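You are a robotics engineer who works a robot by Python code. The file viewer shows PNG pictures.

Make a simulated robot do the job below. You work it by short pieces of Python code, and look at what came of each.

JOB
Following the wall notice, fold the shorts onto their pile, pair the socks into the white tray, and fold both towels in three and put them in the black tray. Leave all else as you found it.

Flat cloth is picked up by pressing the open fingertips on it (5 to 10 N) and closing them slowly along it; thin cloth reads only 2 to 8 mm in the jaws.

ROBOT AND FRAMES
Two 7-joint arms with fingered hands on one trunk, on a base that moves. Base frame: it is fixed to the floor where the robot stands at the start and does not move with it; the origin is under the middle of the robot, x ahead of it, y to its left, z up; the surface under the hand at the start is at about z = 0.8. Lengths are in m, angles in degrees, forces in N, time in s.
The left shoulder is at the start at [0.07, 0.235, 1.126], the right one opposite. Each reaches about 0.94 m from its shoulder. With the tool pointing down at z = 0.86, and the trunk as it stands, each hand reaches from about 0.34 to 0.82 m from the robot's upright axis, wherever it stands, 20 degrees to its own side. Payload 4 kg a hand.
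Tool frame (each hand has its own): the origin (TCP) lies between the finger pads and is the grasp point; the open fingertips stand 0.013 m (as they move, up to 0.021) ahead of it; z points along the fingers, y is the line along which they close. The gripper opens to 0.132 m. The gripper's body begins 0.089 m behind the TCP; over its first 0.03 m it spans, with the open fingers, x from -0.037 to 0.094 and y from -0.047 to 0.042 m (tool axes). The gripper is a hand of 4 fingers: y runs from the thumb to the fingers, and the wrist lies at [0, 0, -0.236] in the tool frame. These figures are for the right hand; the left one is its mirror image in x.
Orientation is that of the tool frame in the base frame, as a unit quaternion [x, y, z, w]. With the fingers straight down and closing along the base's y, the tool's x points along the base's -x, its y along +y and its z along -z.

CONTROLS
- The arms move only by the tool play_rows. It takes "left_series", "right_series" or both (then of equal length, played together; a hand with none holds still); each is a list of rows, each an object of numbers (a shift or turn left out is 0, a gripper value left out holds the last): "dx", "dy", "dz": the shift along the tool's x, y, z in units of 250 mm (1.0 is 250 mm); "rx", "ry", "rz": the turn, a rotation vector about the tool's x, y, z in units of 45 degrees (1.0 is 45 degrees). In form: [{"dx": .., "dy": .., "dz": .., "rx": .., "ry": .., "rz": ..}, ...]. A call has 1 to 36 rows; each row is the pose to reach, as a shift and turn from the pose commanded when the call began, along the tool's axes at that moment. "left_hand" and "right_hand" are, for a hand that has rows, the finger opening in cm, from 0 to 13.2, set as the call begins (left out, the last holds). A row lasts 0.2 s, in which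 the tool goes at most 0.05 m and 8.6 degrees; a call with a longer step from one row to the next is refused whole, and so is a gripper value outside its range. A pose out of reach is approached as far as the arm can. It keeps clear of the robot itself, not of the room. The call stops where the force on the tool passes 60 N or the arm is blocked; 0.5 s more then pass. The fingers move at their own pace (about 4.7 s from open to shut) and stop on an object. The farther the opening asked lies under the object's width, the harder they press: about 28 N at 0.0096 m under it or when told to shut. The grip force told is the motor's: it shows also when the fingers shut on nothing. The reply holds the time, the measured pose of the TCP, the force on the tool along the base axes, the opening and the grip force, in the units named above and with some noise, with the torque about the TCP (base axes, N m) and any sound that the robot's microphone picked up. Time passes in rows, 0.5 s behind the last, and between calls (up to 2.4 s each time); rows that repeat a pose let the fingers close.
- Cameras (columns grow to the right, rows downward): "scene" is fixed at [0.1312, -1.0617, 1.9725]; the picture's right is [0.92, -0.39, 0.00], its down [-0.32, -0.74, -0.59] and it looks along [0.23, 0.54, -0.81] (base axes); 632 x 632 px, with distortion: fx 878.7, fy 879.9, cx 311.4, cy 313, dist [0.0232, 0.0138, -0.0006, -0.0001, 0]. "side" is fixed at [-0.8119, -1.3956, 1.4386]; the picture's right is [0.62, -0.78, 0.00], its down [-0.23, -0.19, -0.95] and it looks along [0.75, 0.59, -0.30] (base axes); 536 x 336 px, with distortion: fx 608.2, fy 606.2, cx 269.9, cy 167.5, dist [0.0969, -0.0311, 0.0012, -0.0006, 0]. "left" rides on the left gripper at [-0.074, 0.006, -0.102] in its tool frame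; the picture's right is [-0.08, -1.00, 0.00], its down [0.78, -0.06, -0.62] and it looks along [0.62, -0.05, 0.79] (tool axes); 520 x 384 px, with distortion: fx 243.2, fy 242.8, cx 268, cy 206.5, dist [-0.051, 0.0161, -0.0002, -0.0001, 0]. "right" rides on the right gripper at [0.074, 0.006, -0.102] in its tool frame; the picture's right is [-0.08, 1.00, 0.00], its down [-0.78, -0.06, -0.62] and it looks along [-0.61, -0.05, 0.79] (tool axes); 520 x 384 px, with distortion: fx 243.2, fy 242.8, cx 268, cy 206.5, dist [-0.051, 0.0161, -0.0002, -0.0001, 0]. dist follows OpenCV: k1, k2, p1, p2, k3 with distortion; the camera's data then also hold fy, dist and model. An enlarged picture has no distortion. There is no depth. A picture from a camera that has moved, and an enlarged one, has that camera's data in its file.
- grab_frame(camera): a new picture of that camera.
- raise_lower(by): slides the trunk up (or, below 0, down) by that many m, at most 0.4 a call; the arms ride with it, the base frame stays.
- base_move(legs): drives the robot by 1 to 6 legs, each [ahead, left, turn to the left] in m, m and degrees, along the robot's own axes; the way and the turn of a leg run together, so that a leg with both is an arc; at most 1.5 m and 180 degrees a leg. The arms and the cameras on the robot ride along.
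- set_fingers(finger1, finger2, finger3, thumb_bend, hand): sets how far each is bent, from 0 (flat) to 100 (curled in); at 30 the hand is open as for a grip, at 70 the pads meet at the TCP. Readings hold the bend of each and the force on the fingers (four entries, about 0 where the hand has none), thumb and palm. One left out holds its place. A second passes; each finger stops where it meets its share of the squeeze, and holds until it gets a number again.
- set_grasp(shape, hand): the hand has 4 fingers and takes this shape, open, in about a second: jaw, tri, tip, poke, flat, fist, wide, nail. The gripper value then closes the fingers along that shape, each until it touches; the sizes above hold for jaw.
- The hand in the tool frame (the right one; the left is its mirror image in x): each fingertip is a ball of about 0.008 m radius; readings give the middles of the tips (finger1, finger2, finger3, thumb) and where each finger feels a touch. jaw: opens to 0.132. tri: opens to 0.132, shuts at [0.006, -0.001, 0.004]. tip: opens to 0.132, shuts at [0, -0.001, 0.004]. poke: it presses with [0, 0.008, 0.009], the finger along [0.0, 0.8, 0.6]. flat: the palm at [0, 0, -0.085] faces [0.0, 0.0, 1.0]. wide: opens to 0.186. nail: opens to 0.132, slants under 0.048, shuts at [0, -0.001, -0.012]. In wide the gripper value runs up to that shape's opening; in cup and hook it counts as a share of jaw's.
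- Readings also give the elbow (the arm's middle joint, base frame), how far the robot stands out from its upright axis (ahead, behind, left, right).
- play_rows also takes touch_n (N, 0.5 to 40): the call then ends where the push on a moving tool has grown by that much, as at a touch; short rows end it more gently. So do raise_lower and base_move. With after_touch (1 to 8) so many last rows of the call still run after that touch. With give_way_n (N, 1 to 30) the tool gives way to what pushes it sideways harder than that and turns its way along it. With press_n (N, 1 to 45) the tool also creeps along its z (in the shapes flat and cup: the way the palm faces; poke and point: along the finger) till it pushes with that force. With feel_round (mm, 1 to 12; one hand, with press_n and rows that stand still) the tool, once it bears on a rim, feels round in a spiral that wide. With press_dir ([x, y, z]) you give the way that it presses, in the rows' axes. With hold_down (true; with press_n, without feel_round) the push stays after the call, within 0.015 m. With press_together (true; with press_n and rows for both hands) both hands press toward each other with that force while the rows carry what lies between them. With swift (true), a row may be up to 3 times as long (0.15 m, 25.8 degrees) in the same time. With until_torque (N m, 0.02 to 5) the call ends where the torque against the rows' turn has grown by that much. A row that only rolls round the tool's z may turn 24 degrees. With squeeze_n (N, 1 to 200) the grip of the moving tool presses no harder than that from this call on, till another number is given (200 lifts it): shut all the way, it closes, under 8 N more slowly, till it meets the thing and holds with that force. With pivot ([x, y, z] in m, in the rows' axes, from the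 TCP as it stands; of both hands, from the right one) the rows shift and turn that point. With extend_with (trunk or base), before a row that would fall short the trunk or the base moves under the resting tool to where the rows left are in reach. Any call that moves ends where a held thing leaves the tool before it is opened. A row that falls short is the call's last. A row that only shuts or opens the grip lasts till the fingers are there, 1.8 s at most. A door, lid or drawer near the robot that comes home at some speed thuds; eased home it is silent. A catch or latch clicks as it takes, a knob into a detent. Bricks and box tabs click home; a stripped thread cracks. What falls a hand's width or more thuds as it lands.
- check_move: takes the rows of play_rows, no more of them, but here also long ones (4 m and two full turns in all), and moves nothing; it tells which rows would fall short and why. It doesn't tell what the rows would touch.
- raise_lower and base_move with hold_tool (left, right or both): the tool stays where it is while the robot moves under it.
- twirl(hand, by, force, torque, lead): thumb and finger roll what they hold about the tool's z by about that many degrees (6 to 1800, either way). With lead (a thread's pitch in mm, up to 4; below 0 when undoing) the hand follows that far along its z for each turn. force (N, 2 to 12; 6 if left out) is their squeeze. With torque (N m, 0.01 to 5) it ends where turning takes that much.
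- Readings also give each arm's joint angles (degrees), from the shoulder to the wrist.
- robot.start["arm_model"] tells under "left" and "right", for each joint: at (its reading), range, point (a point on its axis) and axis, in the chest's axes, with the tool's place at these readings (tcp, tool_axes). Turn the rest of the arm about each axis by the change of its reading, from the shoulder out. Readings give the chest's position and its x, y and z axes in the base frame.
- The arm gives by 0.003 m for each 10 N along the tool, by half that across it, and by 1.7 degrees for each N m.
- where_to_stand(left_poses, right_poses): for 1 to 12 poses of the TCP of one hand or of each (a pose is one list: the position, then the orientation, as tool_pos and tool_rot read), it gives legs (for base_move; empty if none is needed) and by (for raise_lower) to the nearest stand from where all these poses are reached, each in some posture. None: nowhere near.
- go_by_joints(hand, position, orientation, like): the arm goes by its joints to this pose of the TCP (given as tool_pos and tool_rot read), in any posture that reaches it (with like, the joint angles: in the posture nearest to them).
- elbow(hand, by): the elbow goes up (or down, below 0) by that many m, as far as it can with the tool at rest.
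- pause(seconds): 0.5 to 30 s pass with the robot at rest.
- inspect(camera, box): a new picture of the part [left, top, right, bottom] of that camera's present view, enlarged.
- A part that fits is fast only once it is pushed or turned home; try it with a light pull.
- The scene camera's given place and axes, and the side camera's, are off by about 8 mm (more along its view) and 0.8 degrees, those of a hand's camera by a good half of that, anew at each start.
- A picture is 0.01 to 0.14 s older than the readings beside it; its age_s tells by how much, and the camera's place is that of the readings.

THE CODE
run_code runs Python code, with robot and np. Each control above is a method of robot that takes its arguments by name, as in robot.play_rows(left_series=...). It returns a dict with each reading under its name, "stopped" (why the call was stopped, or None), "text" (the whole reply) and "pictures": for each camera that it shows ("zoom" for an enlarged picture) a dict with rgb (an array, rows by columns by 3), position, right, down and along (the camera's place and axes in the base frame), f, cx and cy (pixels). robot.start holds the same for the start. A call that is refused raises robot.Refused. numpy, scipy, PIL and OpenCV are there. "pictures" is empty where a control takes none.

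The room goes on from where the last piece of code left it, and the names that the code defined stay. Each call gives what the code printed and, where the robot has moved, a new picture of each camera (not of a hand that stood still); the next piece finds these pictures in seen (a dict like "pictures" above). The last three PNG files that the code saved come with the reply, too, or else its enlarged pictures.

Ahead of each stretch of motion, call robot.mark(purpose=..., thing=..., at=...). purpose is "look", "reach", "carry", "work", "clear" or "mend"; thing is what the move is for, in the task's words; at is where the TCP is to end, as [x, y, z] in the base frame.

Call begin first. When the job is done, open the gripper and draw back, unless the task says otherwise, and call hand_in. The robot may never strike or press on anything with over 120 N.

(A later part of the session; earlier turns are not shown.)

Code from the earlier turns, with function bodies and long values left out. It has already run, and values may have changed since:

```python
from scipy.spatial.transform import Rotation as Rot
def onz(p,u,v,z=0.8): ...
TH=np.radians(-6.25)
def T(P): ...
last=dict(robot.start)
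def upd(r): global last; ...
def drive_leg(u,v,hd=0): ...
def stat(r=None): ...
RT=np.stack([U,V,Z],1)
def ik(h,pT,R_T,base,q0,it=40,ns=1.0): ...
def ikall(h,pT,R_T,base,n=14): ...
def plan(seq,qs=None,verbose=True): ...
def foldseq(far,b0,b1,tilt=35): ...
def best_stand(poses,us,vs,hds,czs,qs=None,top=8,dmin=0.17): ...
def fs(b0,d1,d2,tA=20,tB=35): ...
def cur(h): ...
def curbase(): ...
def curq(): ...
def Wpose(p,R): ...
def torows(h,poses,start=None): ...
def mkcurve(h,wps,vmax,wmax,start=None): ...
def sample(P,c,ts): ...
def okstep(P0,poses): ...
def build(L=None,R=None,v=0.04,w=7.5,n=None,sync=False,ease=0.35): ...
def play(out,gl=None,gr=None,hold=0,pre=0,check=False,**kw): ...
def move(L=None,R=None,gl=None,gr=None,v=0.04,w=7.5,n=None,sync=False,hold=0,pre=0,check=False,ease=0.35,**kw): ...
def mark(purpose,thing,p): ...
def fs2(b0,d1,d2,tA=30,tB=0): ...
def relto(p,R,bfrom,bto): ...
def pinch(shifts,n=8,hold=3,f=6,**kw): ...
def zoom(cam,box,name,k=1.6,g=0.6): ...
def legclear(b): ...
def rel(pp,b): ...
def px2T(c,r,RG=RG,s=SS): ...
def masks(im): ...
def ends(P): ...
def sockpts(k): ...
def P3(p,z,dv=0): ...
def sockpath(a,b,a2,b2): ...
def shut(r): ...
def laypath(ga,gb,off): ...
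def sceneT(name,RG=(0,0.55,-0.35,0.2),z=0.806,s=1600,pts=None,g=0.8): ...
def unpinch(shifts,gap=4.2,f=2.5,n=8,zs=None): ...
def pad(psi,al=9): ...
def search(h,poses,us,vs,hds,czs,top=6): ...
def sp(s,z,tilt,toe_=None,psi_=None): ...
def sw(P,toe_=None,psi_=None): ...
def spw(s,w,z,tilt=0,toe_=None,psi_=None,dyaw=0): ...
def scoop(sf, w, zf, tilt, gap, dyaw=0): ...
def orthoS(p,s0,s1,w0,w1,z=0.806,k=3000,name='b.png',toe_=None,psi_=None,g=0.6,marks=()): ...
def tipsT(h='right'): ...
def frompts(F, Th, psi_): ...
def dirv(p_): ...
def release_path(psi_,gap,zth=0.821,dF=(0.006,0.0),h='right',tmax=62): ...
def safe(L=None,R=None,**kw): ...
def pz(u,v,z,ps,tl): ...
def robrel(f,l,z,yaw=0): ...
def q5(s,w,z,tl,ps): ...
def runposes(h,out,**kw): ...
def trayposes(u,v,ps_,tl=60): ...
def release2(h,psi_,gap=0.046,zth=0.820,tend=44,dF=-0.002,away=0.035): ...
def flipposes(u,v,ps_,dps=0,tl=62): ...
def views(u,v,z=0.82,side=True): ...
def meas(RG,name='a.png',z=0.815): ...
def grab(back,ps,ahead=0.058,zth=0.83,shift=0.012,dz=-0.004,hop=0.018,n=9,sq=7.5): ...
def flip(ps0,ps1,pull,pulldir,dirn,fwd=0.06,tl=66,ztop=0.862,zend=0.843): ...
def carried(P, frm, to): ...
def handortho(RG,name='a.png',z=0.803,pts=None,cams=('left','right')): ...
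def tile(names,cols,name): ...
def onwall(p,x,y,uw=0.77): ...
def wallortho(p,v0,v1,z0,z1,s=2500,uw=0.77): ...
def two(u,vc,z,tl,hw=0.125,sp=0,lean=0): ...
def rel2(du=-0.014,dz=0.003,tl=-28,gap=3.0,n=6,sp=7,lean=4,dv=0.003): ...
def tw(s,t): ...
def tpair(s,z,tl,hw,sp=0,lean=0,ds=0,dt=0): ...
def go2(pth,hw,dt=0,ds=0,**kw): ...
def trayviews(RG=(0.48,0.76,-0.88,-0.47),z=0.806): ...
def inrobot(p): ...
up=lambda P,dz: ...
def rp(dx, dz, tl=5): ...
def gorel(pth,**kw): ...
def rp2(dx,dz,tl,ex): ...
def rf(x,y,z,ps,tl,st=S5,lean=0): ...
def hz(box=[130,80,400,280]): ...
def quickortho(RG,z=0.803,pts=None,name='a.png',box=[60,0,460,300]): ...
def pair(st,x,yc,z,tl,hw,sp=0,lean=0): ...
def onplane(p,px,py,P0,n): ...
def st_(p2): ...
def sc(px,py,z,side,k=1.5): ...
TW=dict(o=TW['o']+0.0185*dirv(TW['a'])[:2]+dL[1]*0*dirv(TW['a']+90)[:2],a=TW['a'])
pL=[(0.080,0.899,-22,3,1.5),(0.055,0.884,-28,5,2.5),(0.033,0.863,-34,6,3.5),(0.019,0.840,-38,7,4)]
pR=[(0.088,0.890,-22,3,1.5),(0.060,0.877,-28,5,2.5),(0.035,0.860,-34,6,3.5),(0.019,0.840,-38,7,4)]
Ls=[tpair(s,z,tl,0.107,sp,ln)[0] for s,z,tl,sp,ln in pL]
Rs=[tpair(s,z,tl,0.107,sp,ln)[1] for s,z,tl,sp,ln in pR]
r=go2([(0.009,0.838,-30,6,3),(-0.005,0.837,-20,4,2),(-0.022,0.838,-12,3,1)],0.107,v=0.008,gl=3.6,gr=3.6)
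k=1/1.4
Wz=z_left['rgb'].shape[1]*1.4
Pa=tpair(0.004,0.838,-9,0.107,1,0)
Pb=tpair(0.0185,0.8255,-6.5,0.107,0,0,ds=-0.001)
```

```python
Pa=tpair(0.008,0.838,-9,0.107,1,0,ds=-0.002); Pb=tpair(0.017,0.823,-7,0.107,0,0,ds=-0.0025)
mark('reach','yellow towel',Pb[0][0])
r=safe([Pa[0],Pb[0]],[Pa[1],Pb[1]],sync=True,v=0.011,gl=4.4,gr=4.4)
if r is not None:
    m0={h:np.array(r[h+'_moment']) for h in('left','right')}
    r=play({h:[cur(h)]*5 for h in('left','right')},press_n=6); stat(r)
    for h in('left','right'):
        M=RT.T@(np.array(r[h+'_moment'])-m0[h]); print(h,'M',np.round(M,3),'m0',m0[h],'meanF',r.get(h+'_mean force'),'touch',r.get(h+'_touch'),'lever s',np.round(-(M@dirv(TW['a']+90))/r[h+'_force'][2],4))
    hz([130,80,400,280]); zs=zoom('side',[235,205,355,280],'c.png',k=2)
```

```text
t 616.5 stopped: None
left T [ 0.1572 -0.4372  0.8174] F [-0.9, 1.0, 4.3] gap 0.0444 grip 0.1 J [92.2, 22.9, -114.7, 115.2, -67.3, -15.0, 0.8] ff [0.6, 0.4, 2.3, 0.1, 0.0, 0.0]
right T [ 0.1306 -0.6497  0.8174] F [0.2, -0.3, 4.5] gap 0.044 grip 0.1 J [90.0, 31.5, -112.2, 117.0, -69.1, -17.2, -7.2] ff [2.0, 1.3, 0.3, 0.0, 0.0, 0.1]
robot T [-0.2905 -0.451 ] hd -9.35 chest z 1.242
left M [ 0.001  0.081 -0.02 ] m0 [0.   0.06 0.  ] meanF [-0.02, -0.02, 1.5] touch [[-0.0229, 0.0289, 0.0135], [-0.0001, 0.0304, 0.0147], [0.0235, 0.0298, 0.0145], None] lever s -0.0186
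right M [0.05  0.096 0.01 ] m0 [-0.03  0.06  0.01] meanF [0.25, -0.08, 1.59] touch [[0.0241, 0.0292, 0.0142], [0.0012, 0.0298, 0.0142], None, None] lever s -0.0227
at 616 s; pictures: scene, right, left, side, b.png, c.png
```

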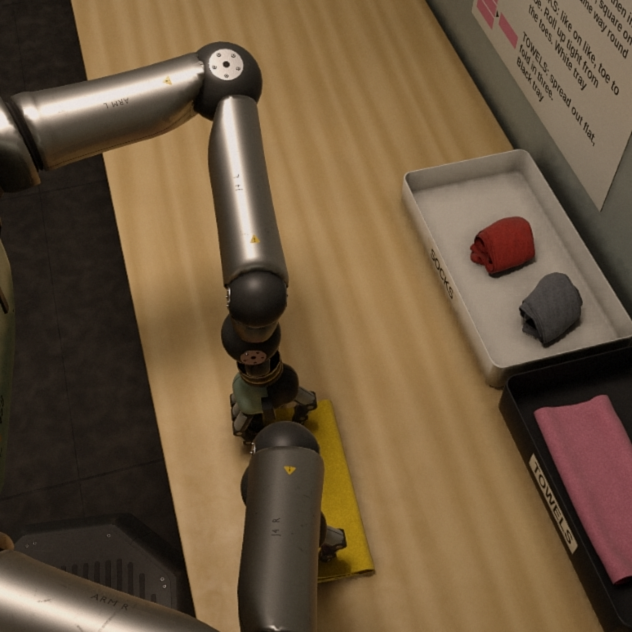

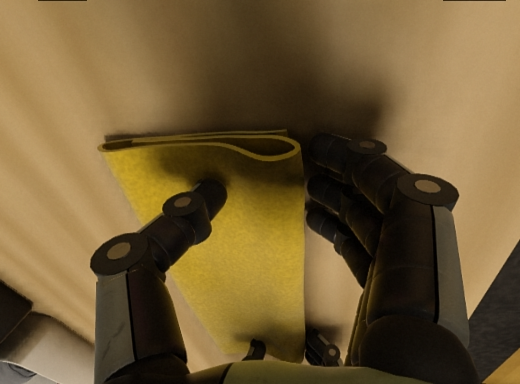

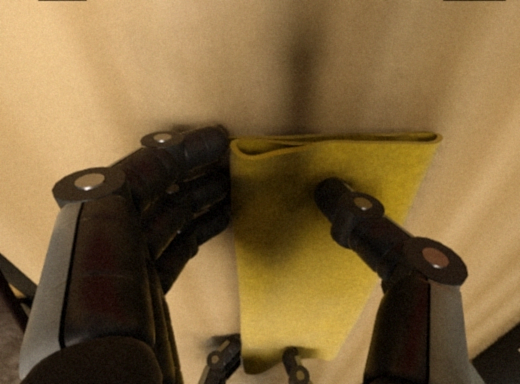

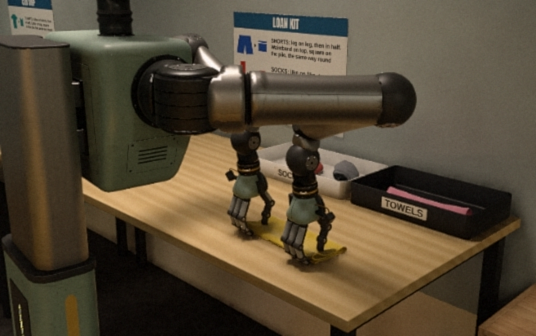

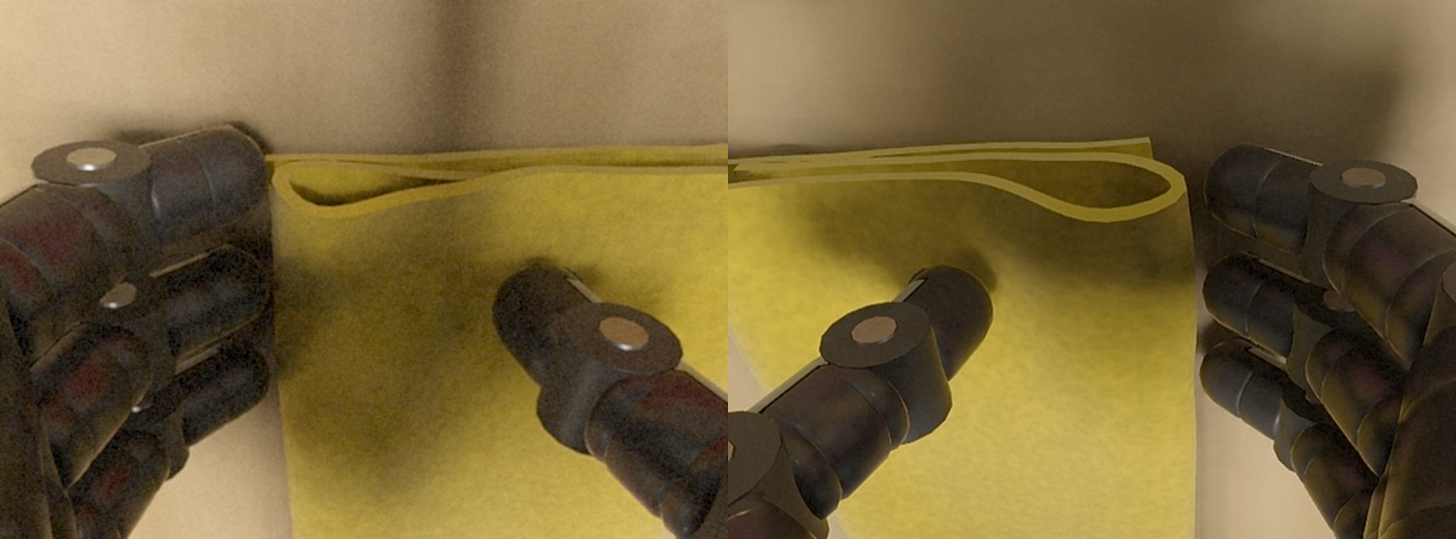

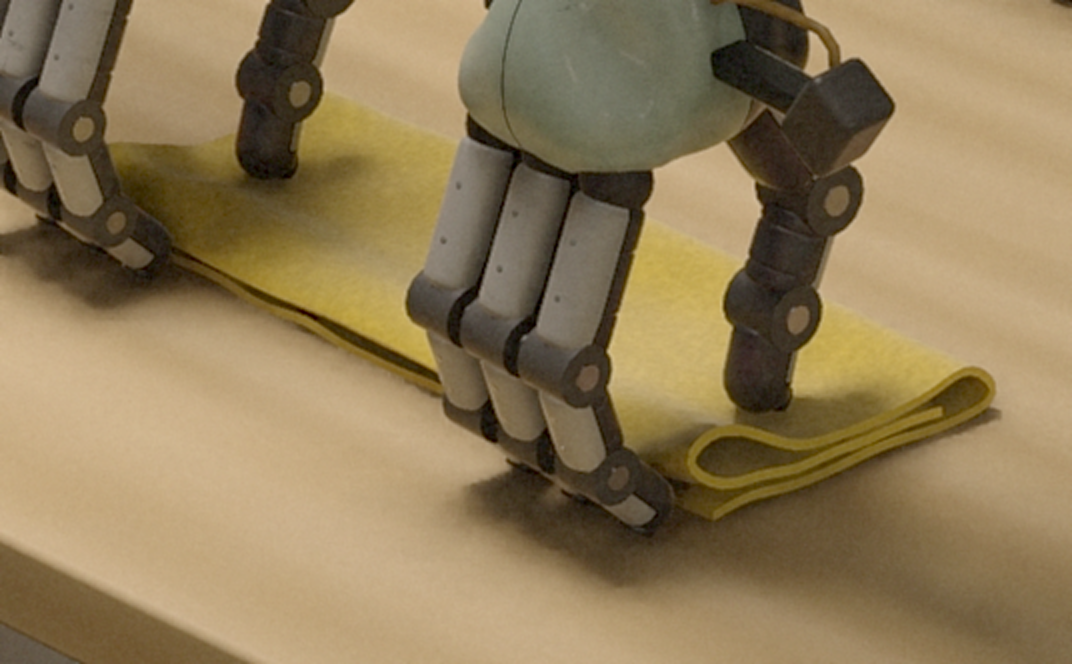

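```python
mark('work','yellow towel',cur('left')[0])
out={}
for h in('left','right'):
    p_,R_=cur(h); ax=dirv(TW['a']+90)
    out[h]=[(p_+np.array([0,0,-0.0001*i]),Rot.from_rotvec(np.radians(d_)*ax).as_matrix()@R_) for i,d_ in enumerate([0.3,0.3,0,-0.3,-0.7,-1.1,-1.5,-1.8,-2,-2,-2])]
tst=out['left'][-1][1]; print('tool z now/end',np.round(cur('left')[1][:,2],3),np.round(tst[:,2],3))
r=play(out,gl=0,gr=0,press_n=6,squeeze_n=7); stat(r); print(shut(r))
hz([130,80,400,280]); zs=zoom('side',[235,205,355,280],'c.png',k=2)
```

```text
tool z now/end [ 0.118 -0.022 -0.993] [ 0.152 -0.027 -0.988]
t 619.2 stopped: None
left T [ 0.157  -0.4375  0.8162] F [-2.0, -1.2, 5.8] gap 0.0062 grip 5.1 J [92.1, 22.8, -115.1, 116.5, -67.3, -17.8, 2.1] ff [0.0, 1.2, 0.0, 0.1, 0.0, 0.0]
right T [ 0.1317 -0.6494  0.8148] F [1.4, 0.9, 5.6] gap 0.0056 grip 7.2 J [89.6, 31.5, -112.7, 118.2, -68.7, -20.5, -6.5] ff [0.0, 0.0, 0.0, 0.1, 0.0, 0.0]
robot T [-0.2906 -0.451 ] hd -9.35 chest z 1.2418
{'left': 0.029, 'right': 0.0231}
at 619 s; pictures: scene, right, left, side, b.png, c.png
```

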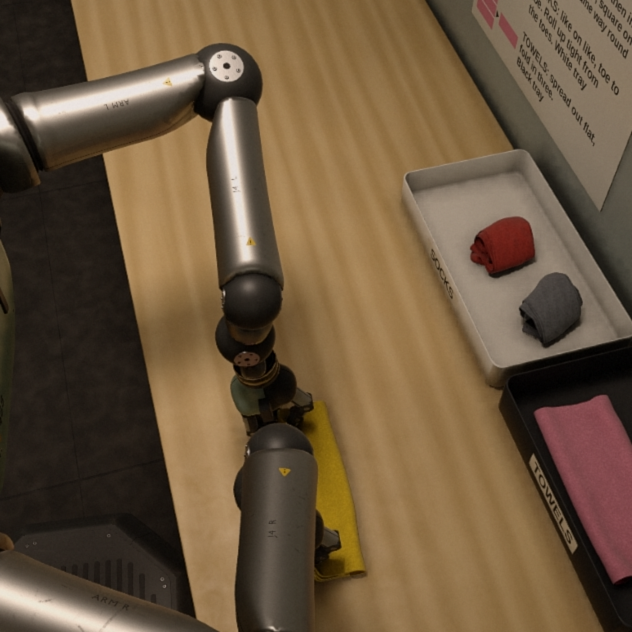

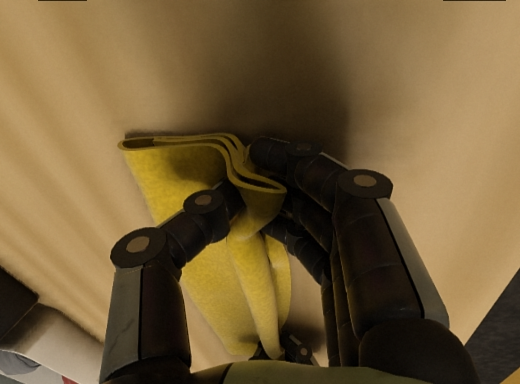

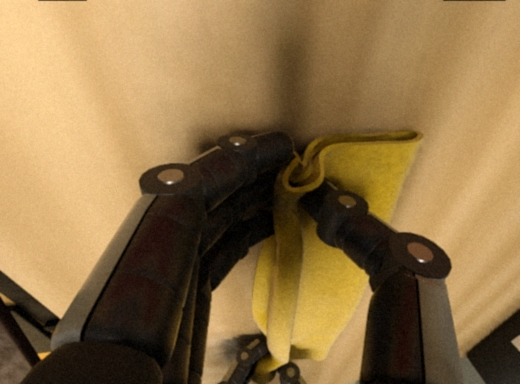

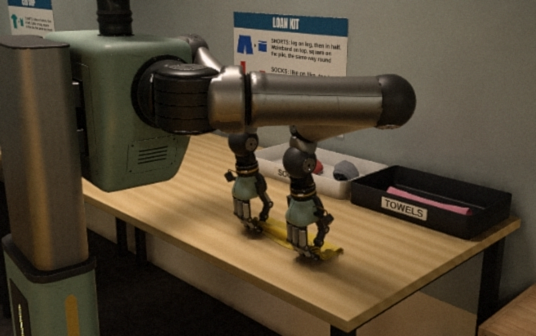

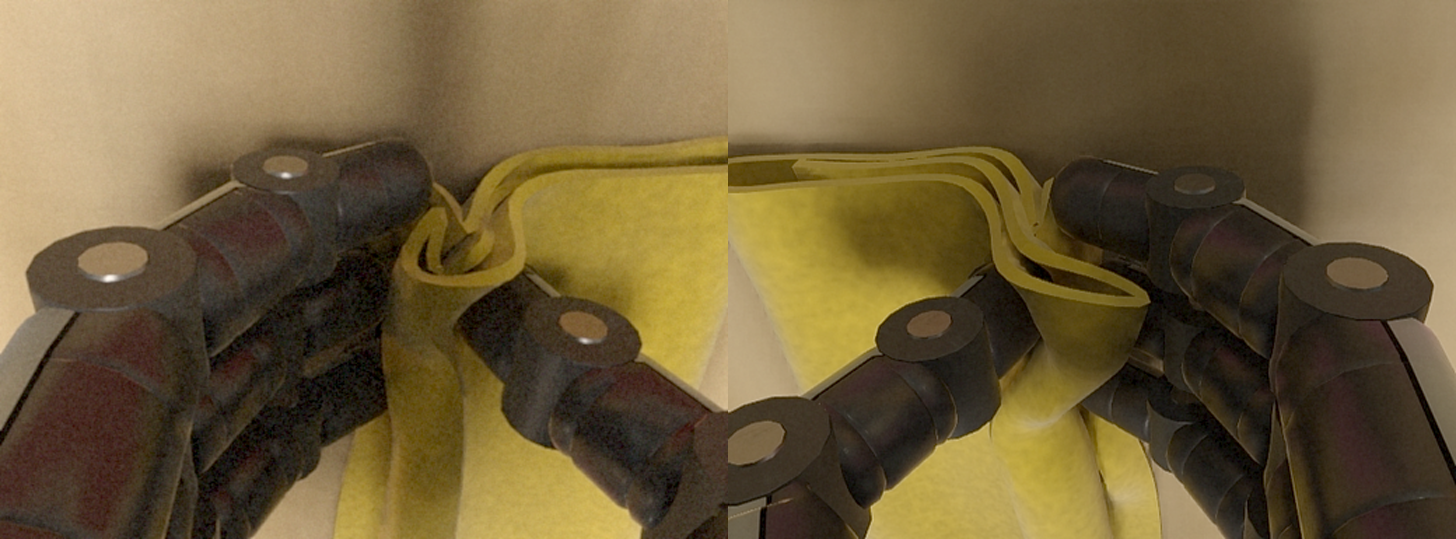

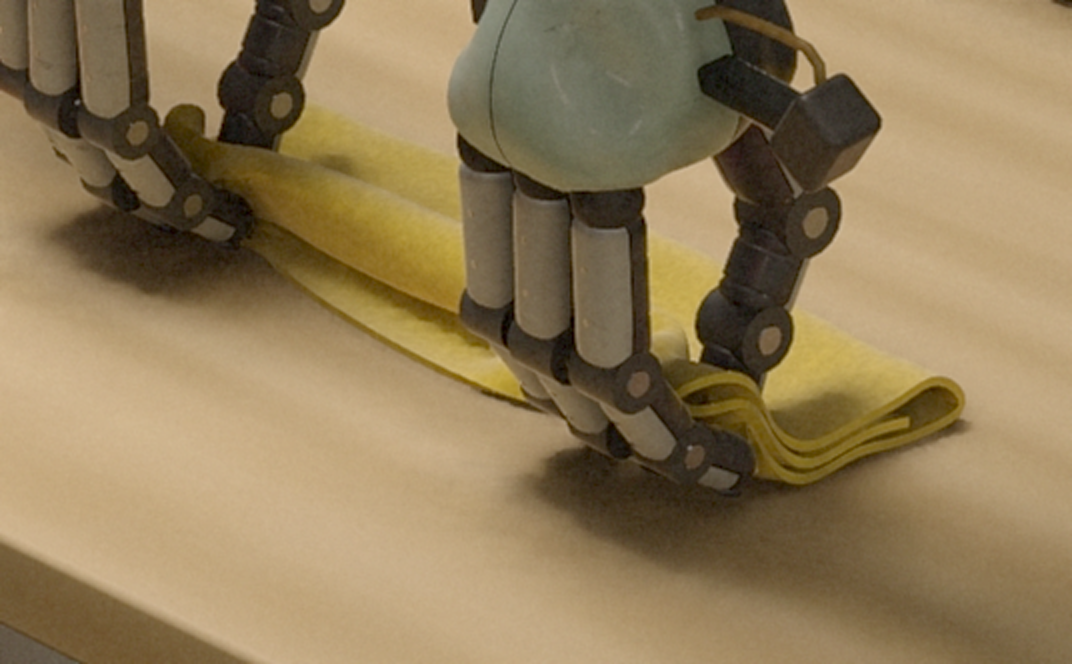

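```python
TWy=dict(TW); S6=(-0.04,-0.50,-8.0)
TWt=dict(o=np.array([0.0,-0.664+0.585*np.tan(np.radians(3.5))]),a=-3.5)
TW=TWt; print(tw(0.586,0))
trayP=[tpair(0.635,0.975,-8,0.106),tpair(0.637,0.905,-8,0.106),tpair(0.61,0.868,-8,0.106),tpair(0.58,0.842,-6,0.106)]
plan([(S6+(1.24,),)+x for x in trayP],qs=curq())
x,y,h=last['robot x, y, heading']; b5=tuple(T([x,y,0])[:2])+(h-np.degrees(TH),)
Cl,Cr=[carried(P,S6,b5) for P in trayP[0]]; print(Cl[0],Cr[0])
TW=TWy
P1=tpair(0.028,0.85,-9,0.106); P2=tpair(0.055,0.905,-9,0.106); P3=tpair(0.085,0.935,-9,0.106,dt=-0.008)
mark('carry','yellow towel',trayP[-1][0][0])
r=safe([P1[0],P2[0],P3[0]],[P1[1],P2[1],P3[1]],sync=True,v=0.018); stat(r); print(shut(r))
hz([130,80,400,280]); zs=zoom('side',[235,165,385,275],'c.png',k=2)
```

```text
[ 0.58490699 -0.66399431]
(-0.04, -0.5, -8.0, 1.24)  l m=17 q=[108, -3, -125, 54, -67, 28, -26] el=[0.38, -0.36, 1.33] r m=18 q=[108, 16, -124, 62, -66, 24, -47] el=[0.31, -0.85, 1.33] d=0.17
(-0.04, -0.5, -8.0, 1.24)  l m=20 q=[100, -3, -124, 51, -64, 22, -27] el=[0.39, -0.37, 1.28] r m=21 q=[101, 15, -122, 59, -63, 19, -47] el=[0.32, -0.85, 1.29] d=0.18
(-0.04, -0.5, -8.0, 1.24)  l m=21 q=[97, 0, -121, 59, -63, 14, -23] el=[0.4, -0.35, 1.27] r m=23 q=[98, 20, -120, 67, -61, 12, -44] el=[0.31, -0.88, 1.27] d=0.19
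(-0.04, -0.5, -8.0, 1.24)  l m=21 q=[95, 2, -120, 65, -63, 12, -20] el=[0.4, -0.34, 1.26] r m=23 q=[96, 22, -119, 72, -61, 9, -42] el=[0.31, -0.89, 1.26] d=0.20
[ 0.38803023 -0.52821409  0.975     ] [ 0.37010618 -0.73945502  0.975     ]
t 622.2 stopped: None
left T [ 0.2249 -0.4561  0.9338] F [-0.1, -0.8, 0.5] gap 0.0058 grip 7.5 J [107.4, 22.0, -110.5, 110.6, -71.4, 0.9, -1.6] ff [0.0, 0.1, 0.0, 0.0, 0.0, 0.0]
right T [ 0.1942 -0.6677  0.9324] F [0.4, 0.4, 0.7] gap 0.0044 grip 7.0 J [108.2, 31.7, -112.5, 113.9, -70.7, 0.4, -9.7] ff [0.1, 0.0, 0.0, 0.0, 0.0, 0.0]
robot T [-0.2905 -0.451 ] hd -9.35 chest z 1.2387
{'left': 0.0281, 'right': 0.0219}
at 622 s; pictures: scene, right, left, side, b.png, c.png
```

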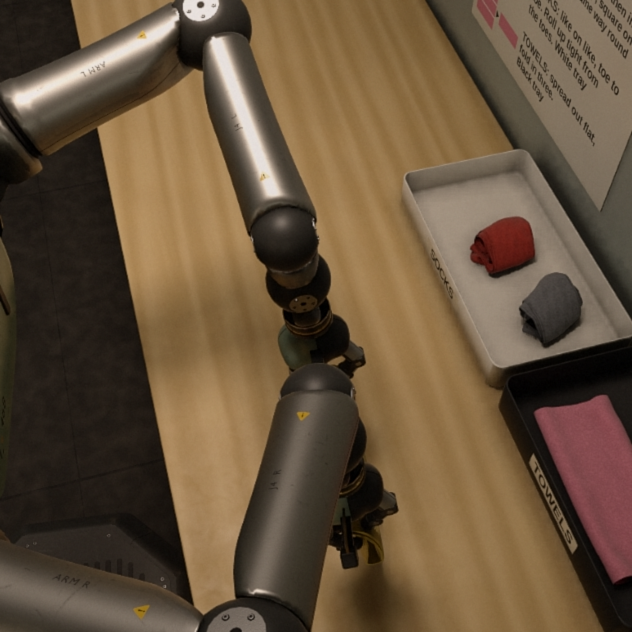

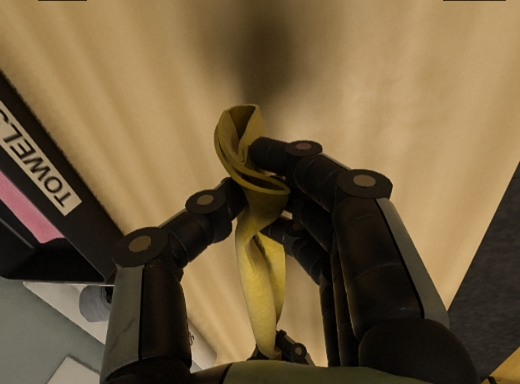

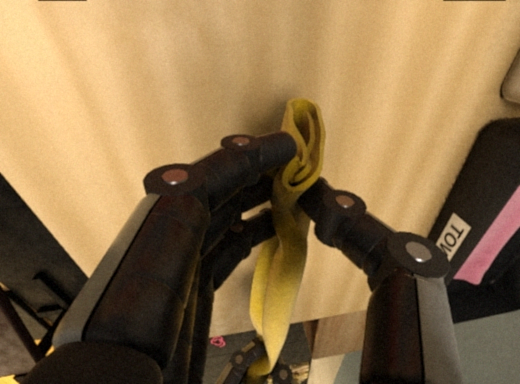

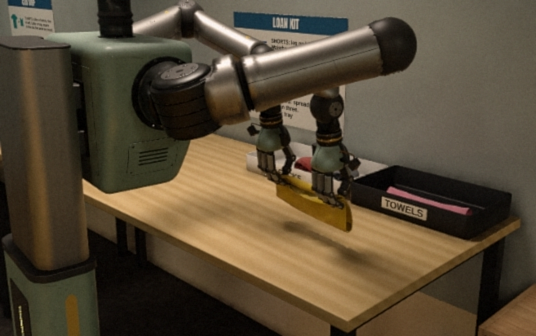

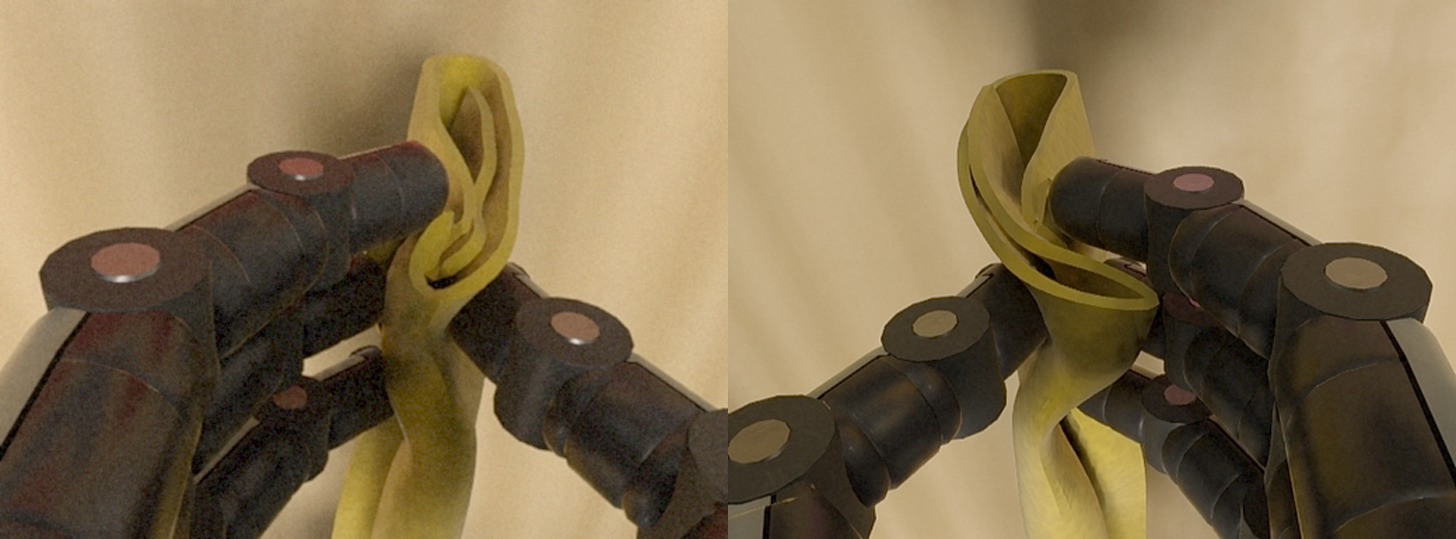

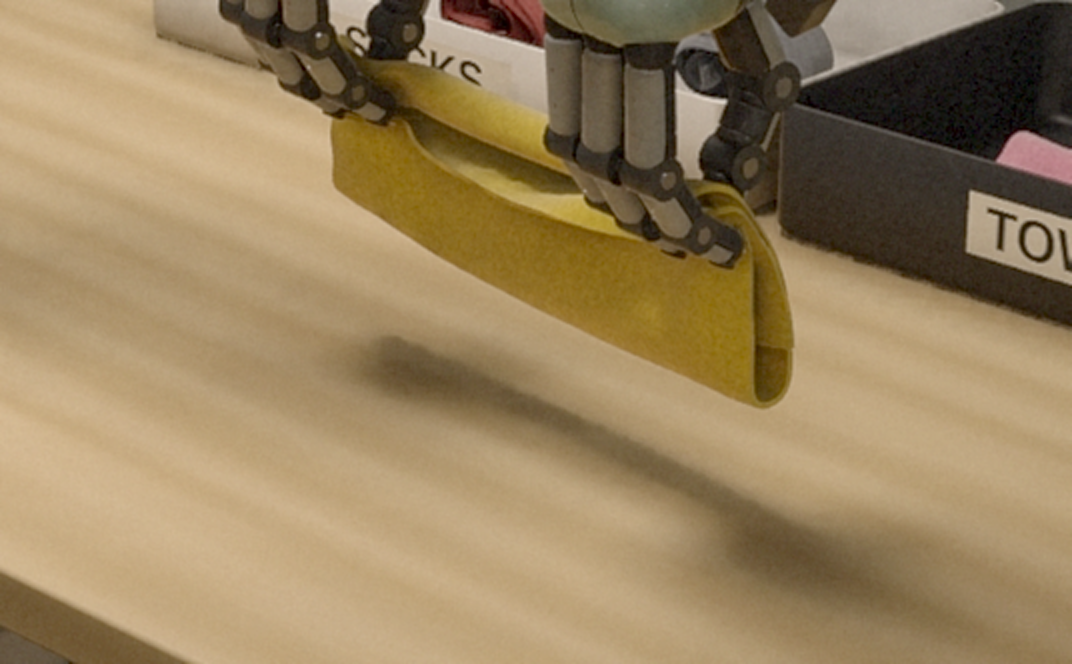

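```python
TW=TWt
Cl,Cr=[carried(P,S6,b5) for P in tpair(0.632,0.972,-8,0.108)]
mid=lambda a,b,dz:((a[0]+b[0])/2+np.array([0,0,dz]),(Rot.from_matrix(a[1])*Rot.from_rotvec(0.5*(Rot.from_matrix(a[1]).inv()*Rot.from_matrix(b[1])).as_rotvec())).as_matrix())
r=safe([mid(cur('left'),Cl,0.008),Cl],[mid(cur('right'),Cr,0.008),Cr],sync=True,v=0.026)
if r is not None:
    print(shut(r),r['left_force'],r['right_force'])
    r=upd(robot.base_move(legs=[drive_leg(*S6)])); stat(r); print(shut(r))
    trayviews((0.46,0.74,-0.88,-0.48),0.818); zoom('side',[350,130,520,240],'c.png',k=2)
```

```text
{'left': 0.0281, 'right': 0.0219} [0.5, -0.4, 0.1] [0.2, 0.1, 0.5]
t 627.6 stopped: None
left T [ 0.6377 -0.5608  0.9705] F [-0.2, -0.1, -0.1] gap 0.0058 grip 7.0 J [107.6, 0.5, -119.3, 59.8, -69.3, 22.2, -25.4] ff [0.1, 0.1, 0.1, 0.0, 0.1, 0.1]
right T [ 0.6237 -0.775   0.9717] F [0.4, 0.3, 0.6] gap 0.0042 grip 6.9 J [107.6, 19.8, -117.7, 67.2, -69.9, 17.6, -45.7] ff [0.0, 0.1, 0.1, 0.0, 0.0, 0.1]
robot T [-0.039  -0.4975] hd -7.75 chest z 1.2402
{'left': 0.0281, 'right': 0.0219}
at 628 s; pictures: scene, right, left, side, b.png, a.png, c.png
```

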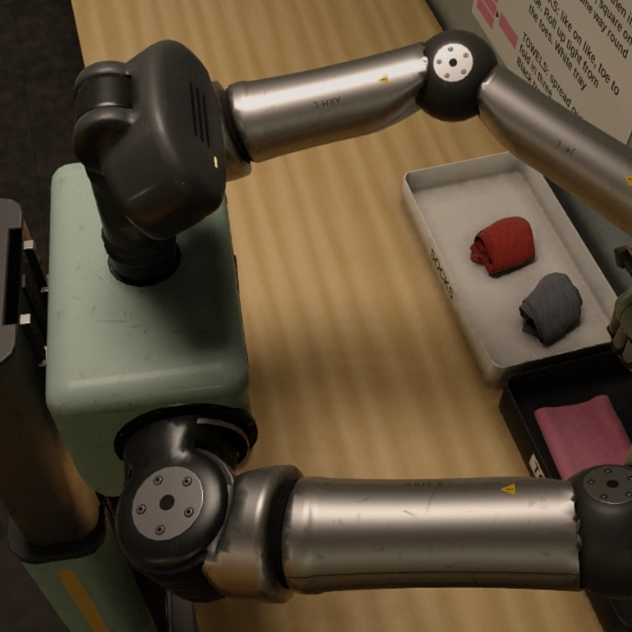

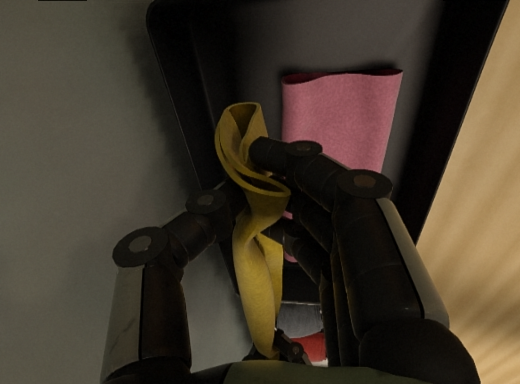

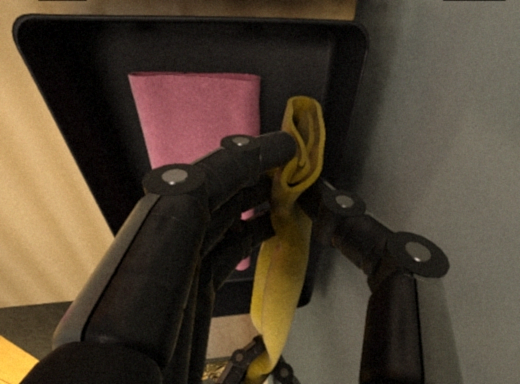

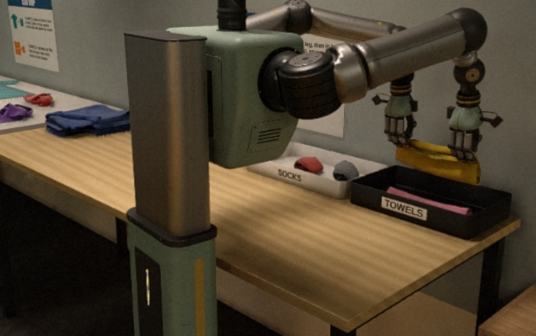

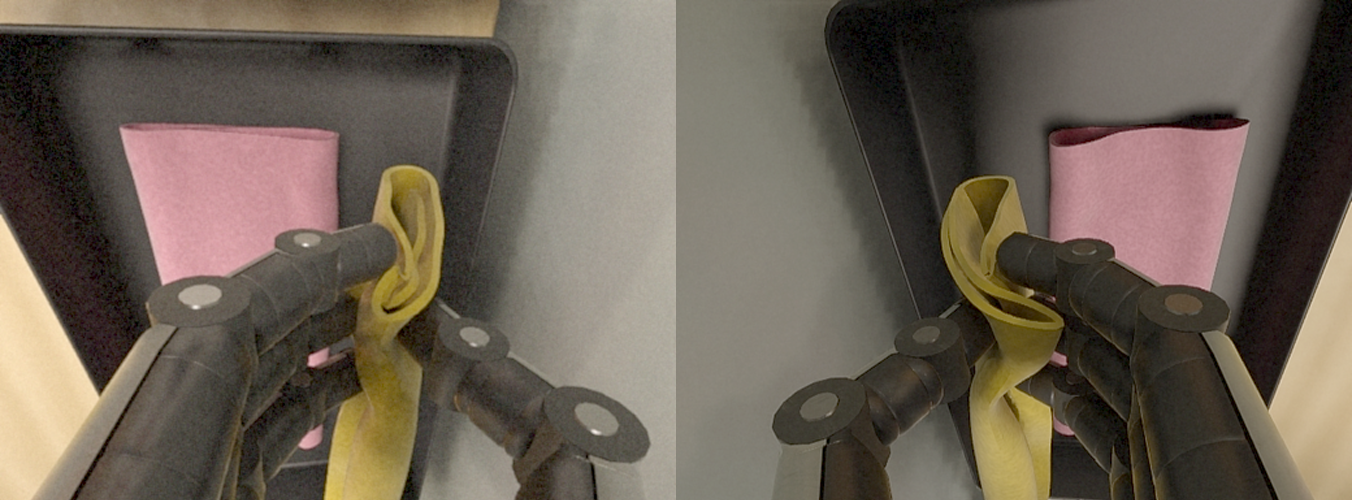

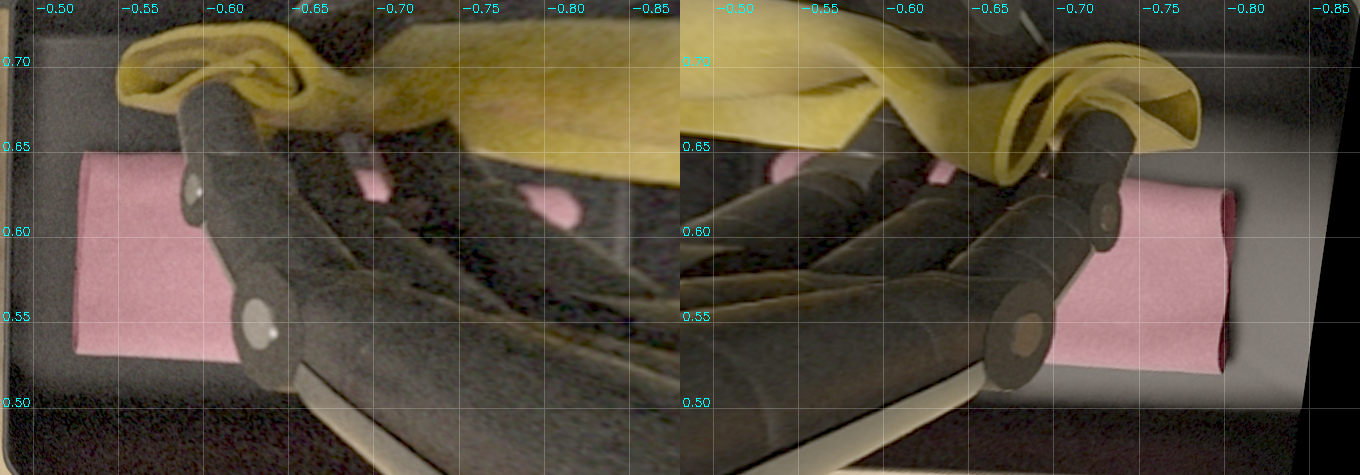

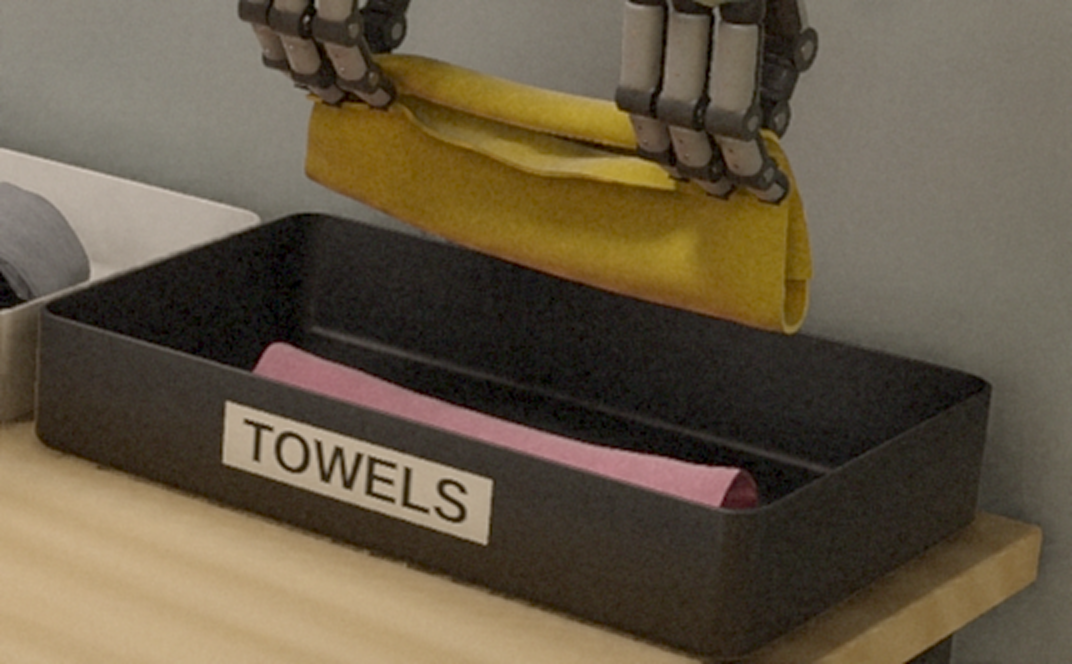

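```python
mark('carry','yellow towel',tpair(0.571,0.846,-8,0.108)[0][0])
r=go2([(0.617,0.928,-8,0,0),(0.610,0.899,-8,0,0),(0.592,0.871,-9,0,0),(0.571,0.847,-9,0,0)],0.108,v=0.018); stat(r); print(shut(r))
trayviews((0.46,0.74,-0.88,-0.48),0.825); zoom('side',[360,150,500,235],'c.png',k=2)
```

```text
t 630.4 stopped: None
left T [ 0.5752 -0.5551  0.8477] F [0.4, -0.5, 0.6] gap 0.0058 grip 7.1 J [97.2, 6.3, -118.3, 76.5, -62.3, 3.9, -14.0] ff [0.1, 0.1, 0.0, 0.1, 0.1, 0.0]
right T [ 0.5626 -0.7708  0.8479] F [0.4, 0.1, 0.6] gap 0.0042 grip 6.9 J [97.2, 27.5, -117.7, 83.0, -61.1, 1.8, -37.9] ff [0.0, 0.0, 0.0, 0.0, 0.1, 0.1]
robot T [-0.0389 -0.4975] hd -7.75 chest z 1.2401
{'left': 0.0276, 'right': 0.0219}
at 630 s; pictures: scene, right, left, side, b.png, a.png, c.png
```

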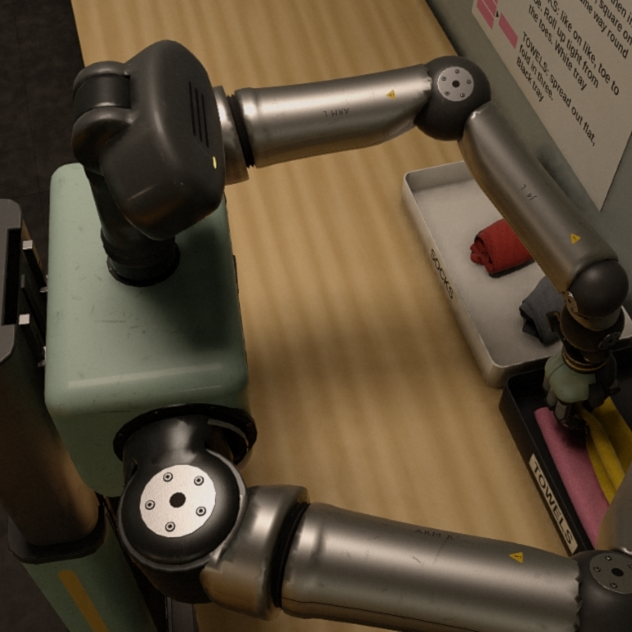

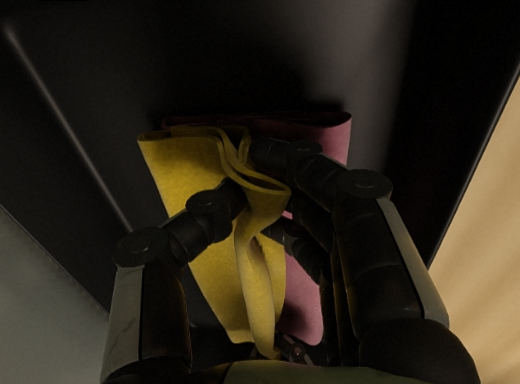

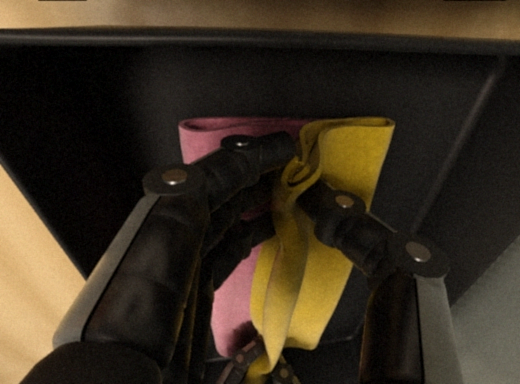

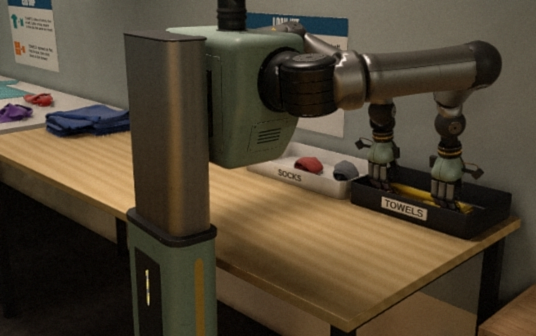

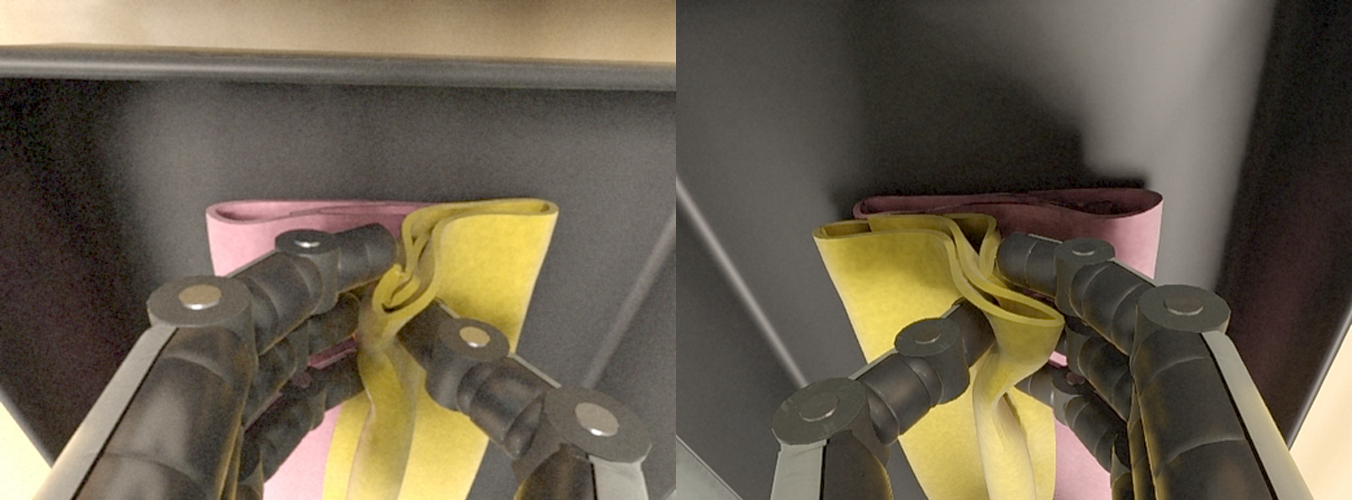

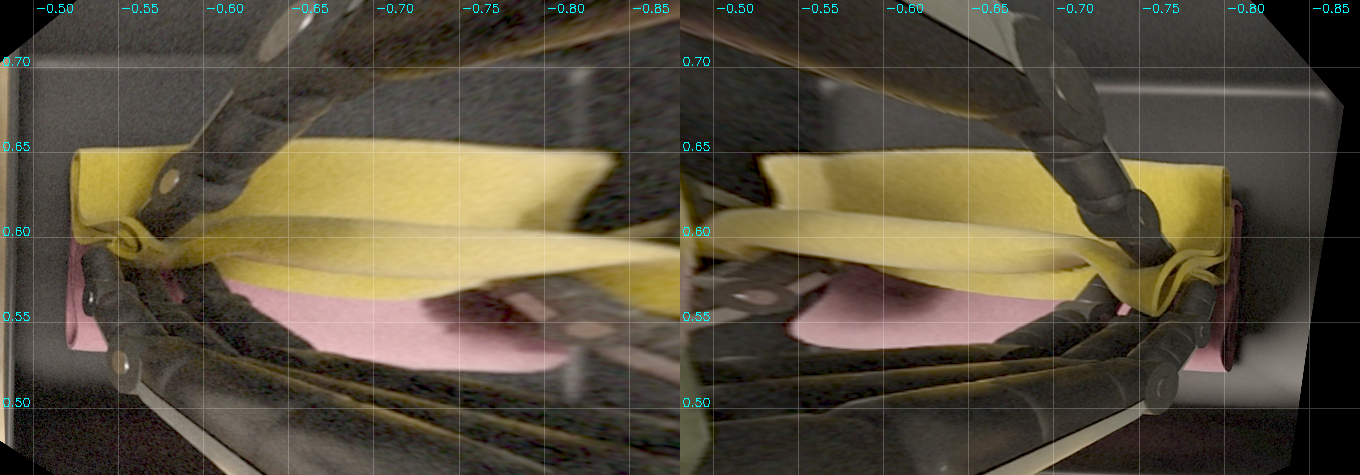

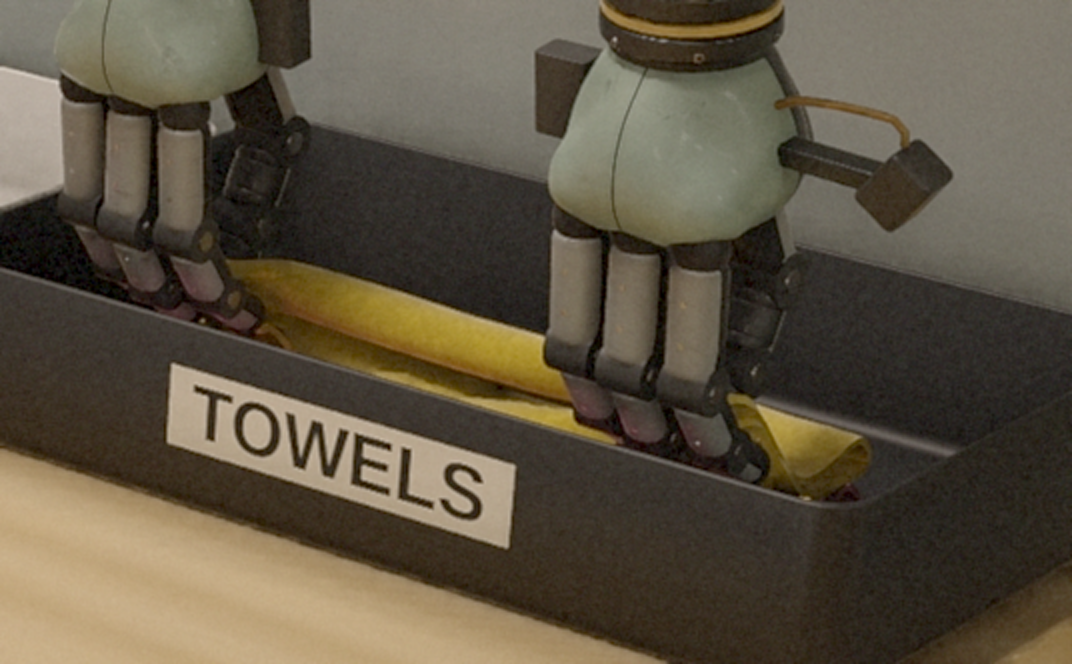

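```python
mark('clear','yellow towel',tpair(0.562,0.905,-2,0.108)[0][0])
r=go2([(0.567,0.848,-6,0,0),(0.562,0.851,-2,0,0)],0.108,n=7,gl=4.6,gr=4.6); stat(r)
hz([130,80,400,280]); import shutil; shutil.copy('b.png','d.png')
r=go2([(0.561,0.875,-2,0,0),(0.562,0.905,-2,0,0)],0.108,v=0.015); stat(r)
trayviews((0.46,0.74,-0.88,-0.48),0.825); zoom('side',[360,150,500,235],'c.png',k=2)
```

```text
t 632.3 stopped: None
left T [ 0.5679 -0.5545  0.8503] F [0.2, -0.3, 0.2] gap 0.0452 grip 0.1 J [96.6, 4.2, -118.0, 69.5, -65.4, 13.4, -18.3] ff [0.0, 0.0, 0.1, 0.0, 0.0, 0.0]
right T [ 0.5544 -0.7696  0.8517] F [0.1, -0.3, 0.6] gap 0.0448 grip 0.1 J [97.3, 24.3, -117.8, 76.7, -65.6, 10.2, -41.1] ff [0.0, 0.0, 0.0, 0.1, 0.0, 0.0]
robot T [-0.0389 -0.4975] hd -7.75 chest z 1.2401
t 634.2 stopped: None
left T [ 0.5681 -0.5544  0.9061] F [0.2, -0.1, 0.5] gap 0.0452 grip 0.1 J [102.6, 5.3, -116.7, 72.7, -68.4, 17.3, -17.6] ff [0.0, 0.0, 0.0, 0.1, 0.1, 0.0]
right T [ 0.5542 -0.7708  0.9047] F [0.3, 0.2, 0.6] gap 0.0448 grip 0.0 J [103.1, 25.3, -117.3, 79.5, -69.0, 13.7, -40.1] ff [0.1, 0.0, 0.0, 0.0, 0.0, 0.1]
robot T [-0.0389 -0.4975] hd -7.75 chest z 1.24
at 634 s; pictures: scene, right, left, side, b.png, a.png, c.png
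```

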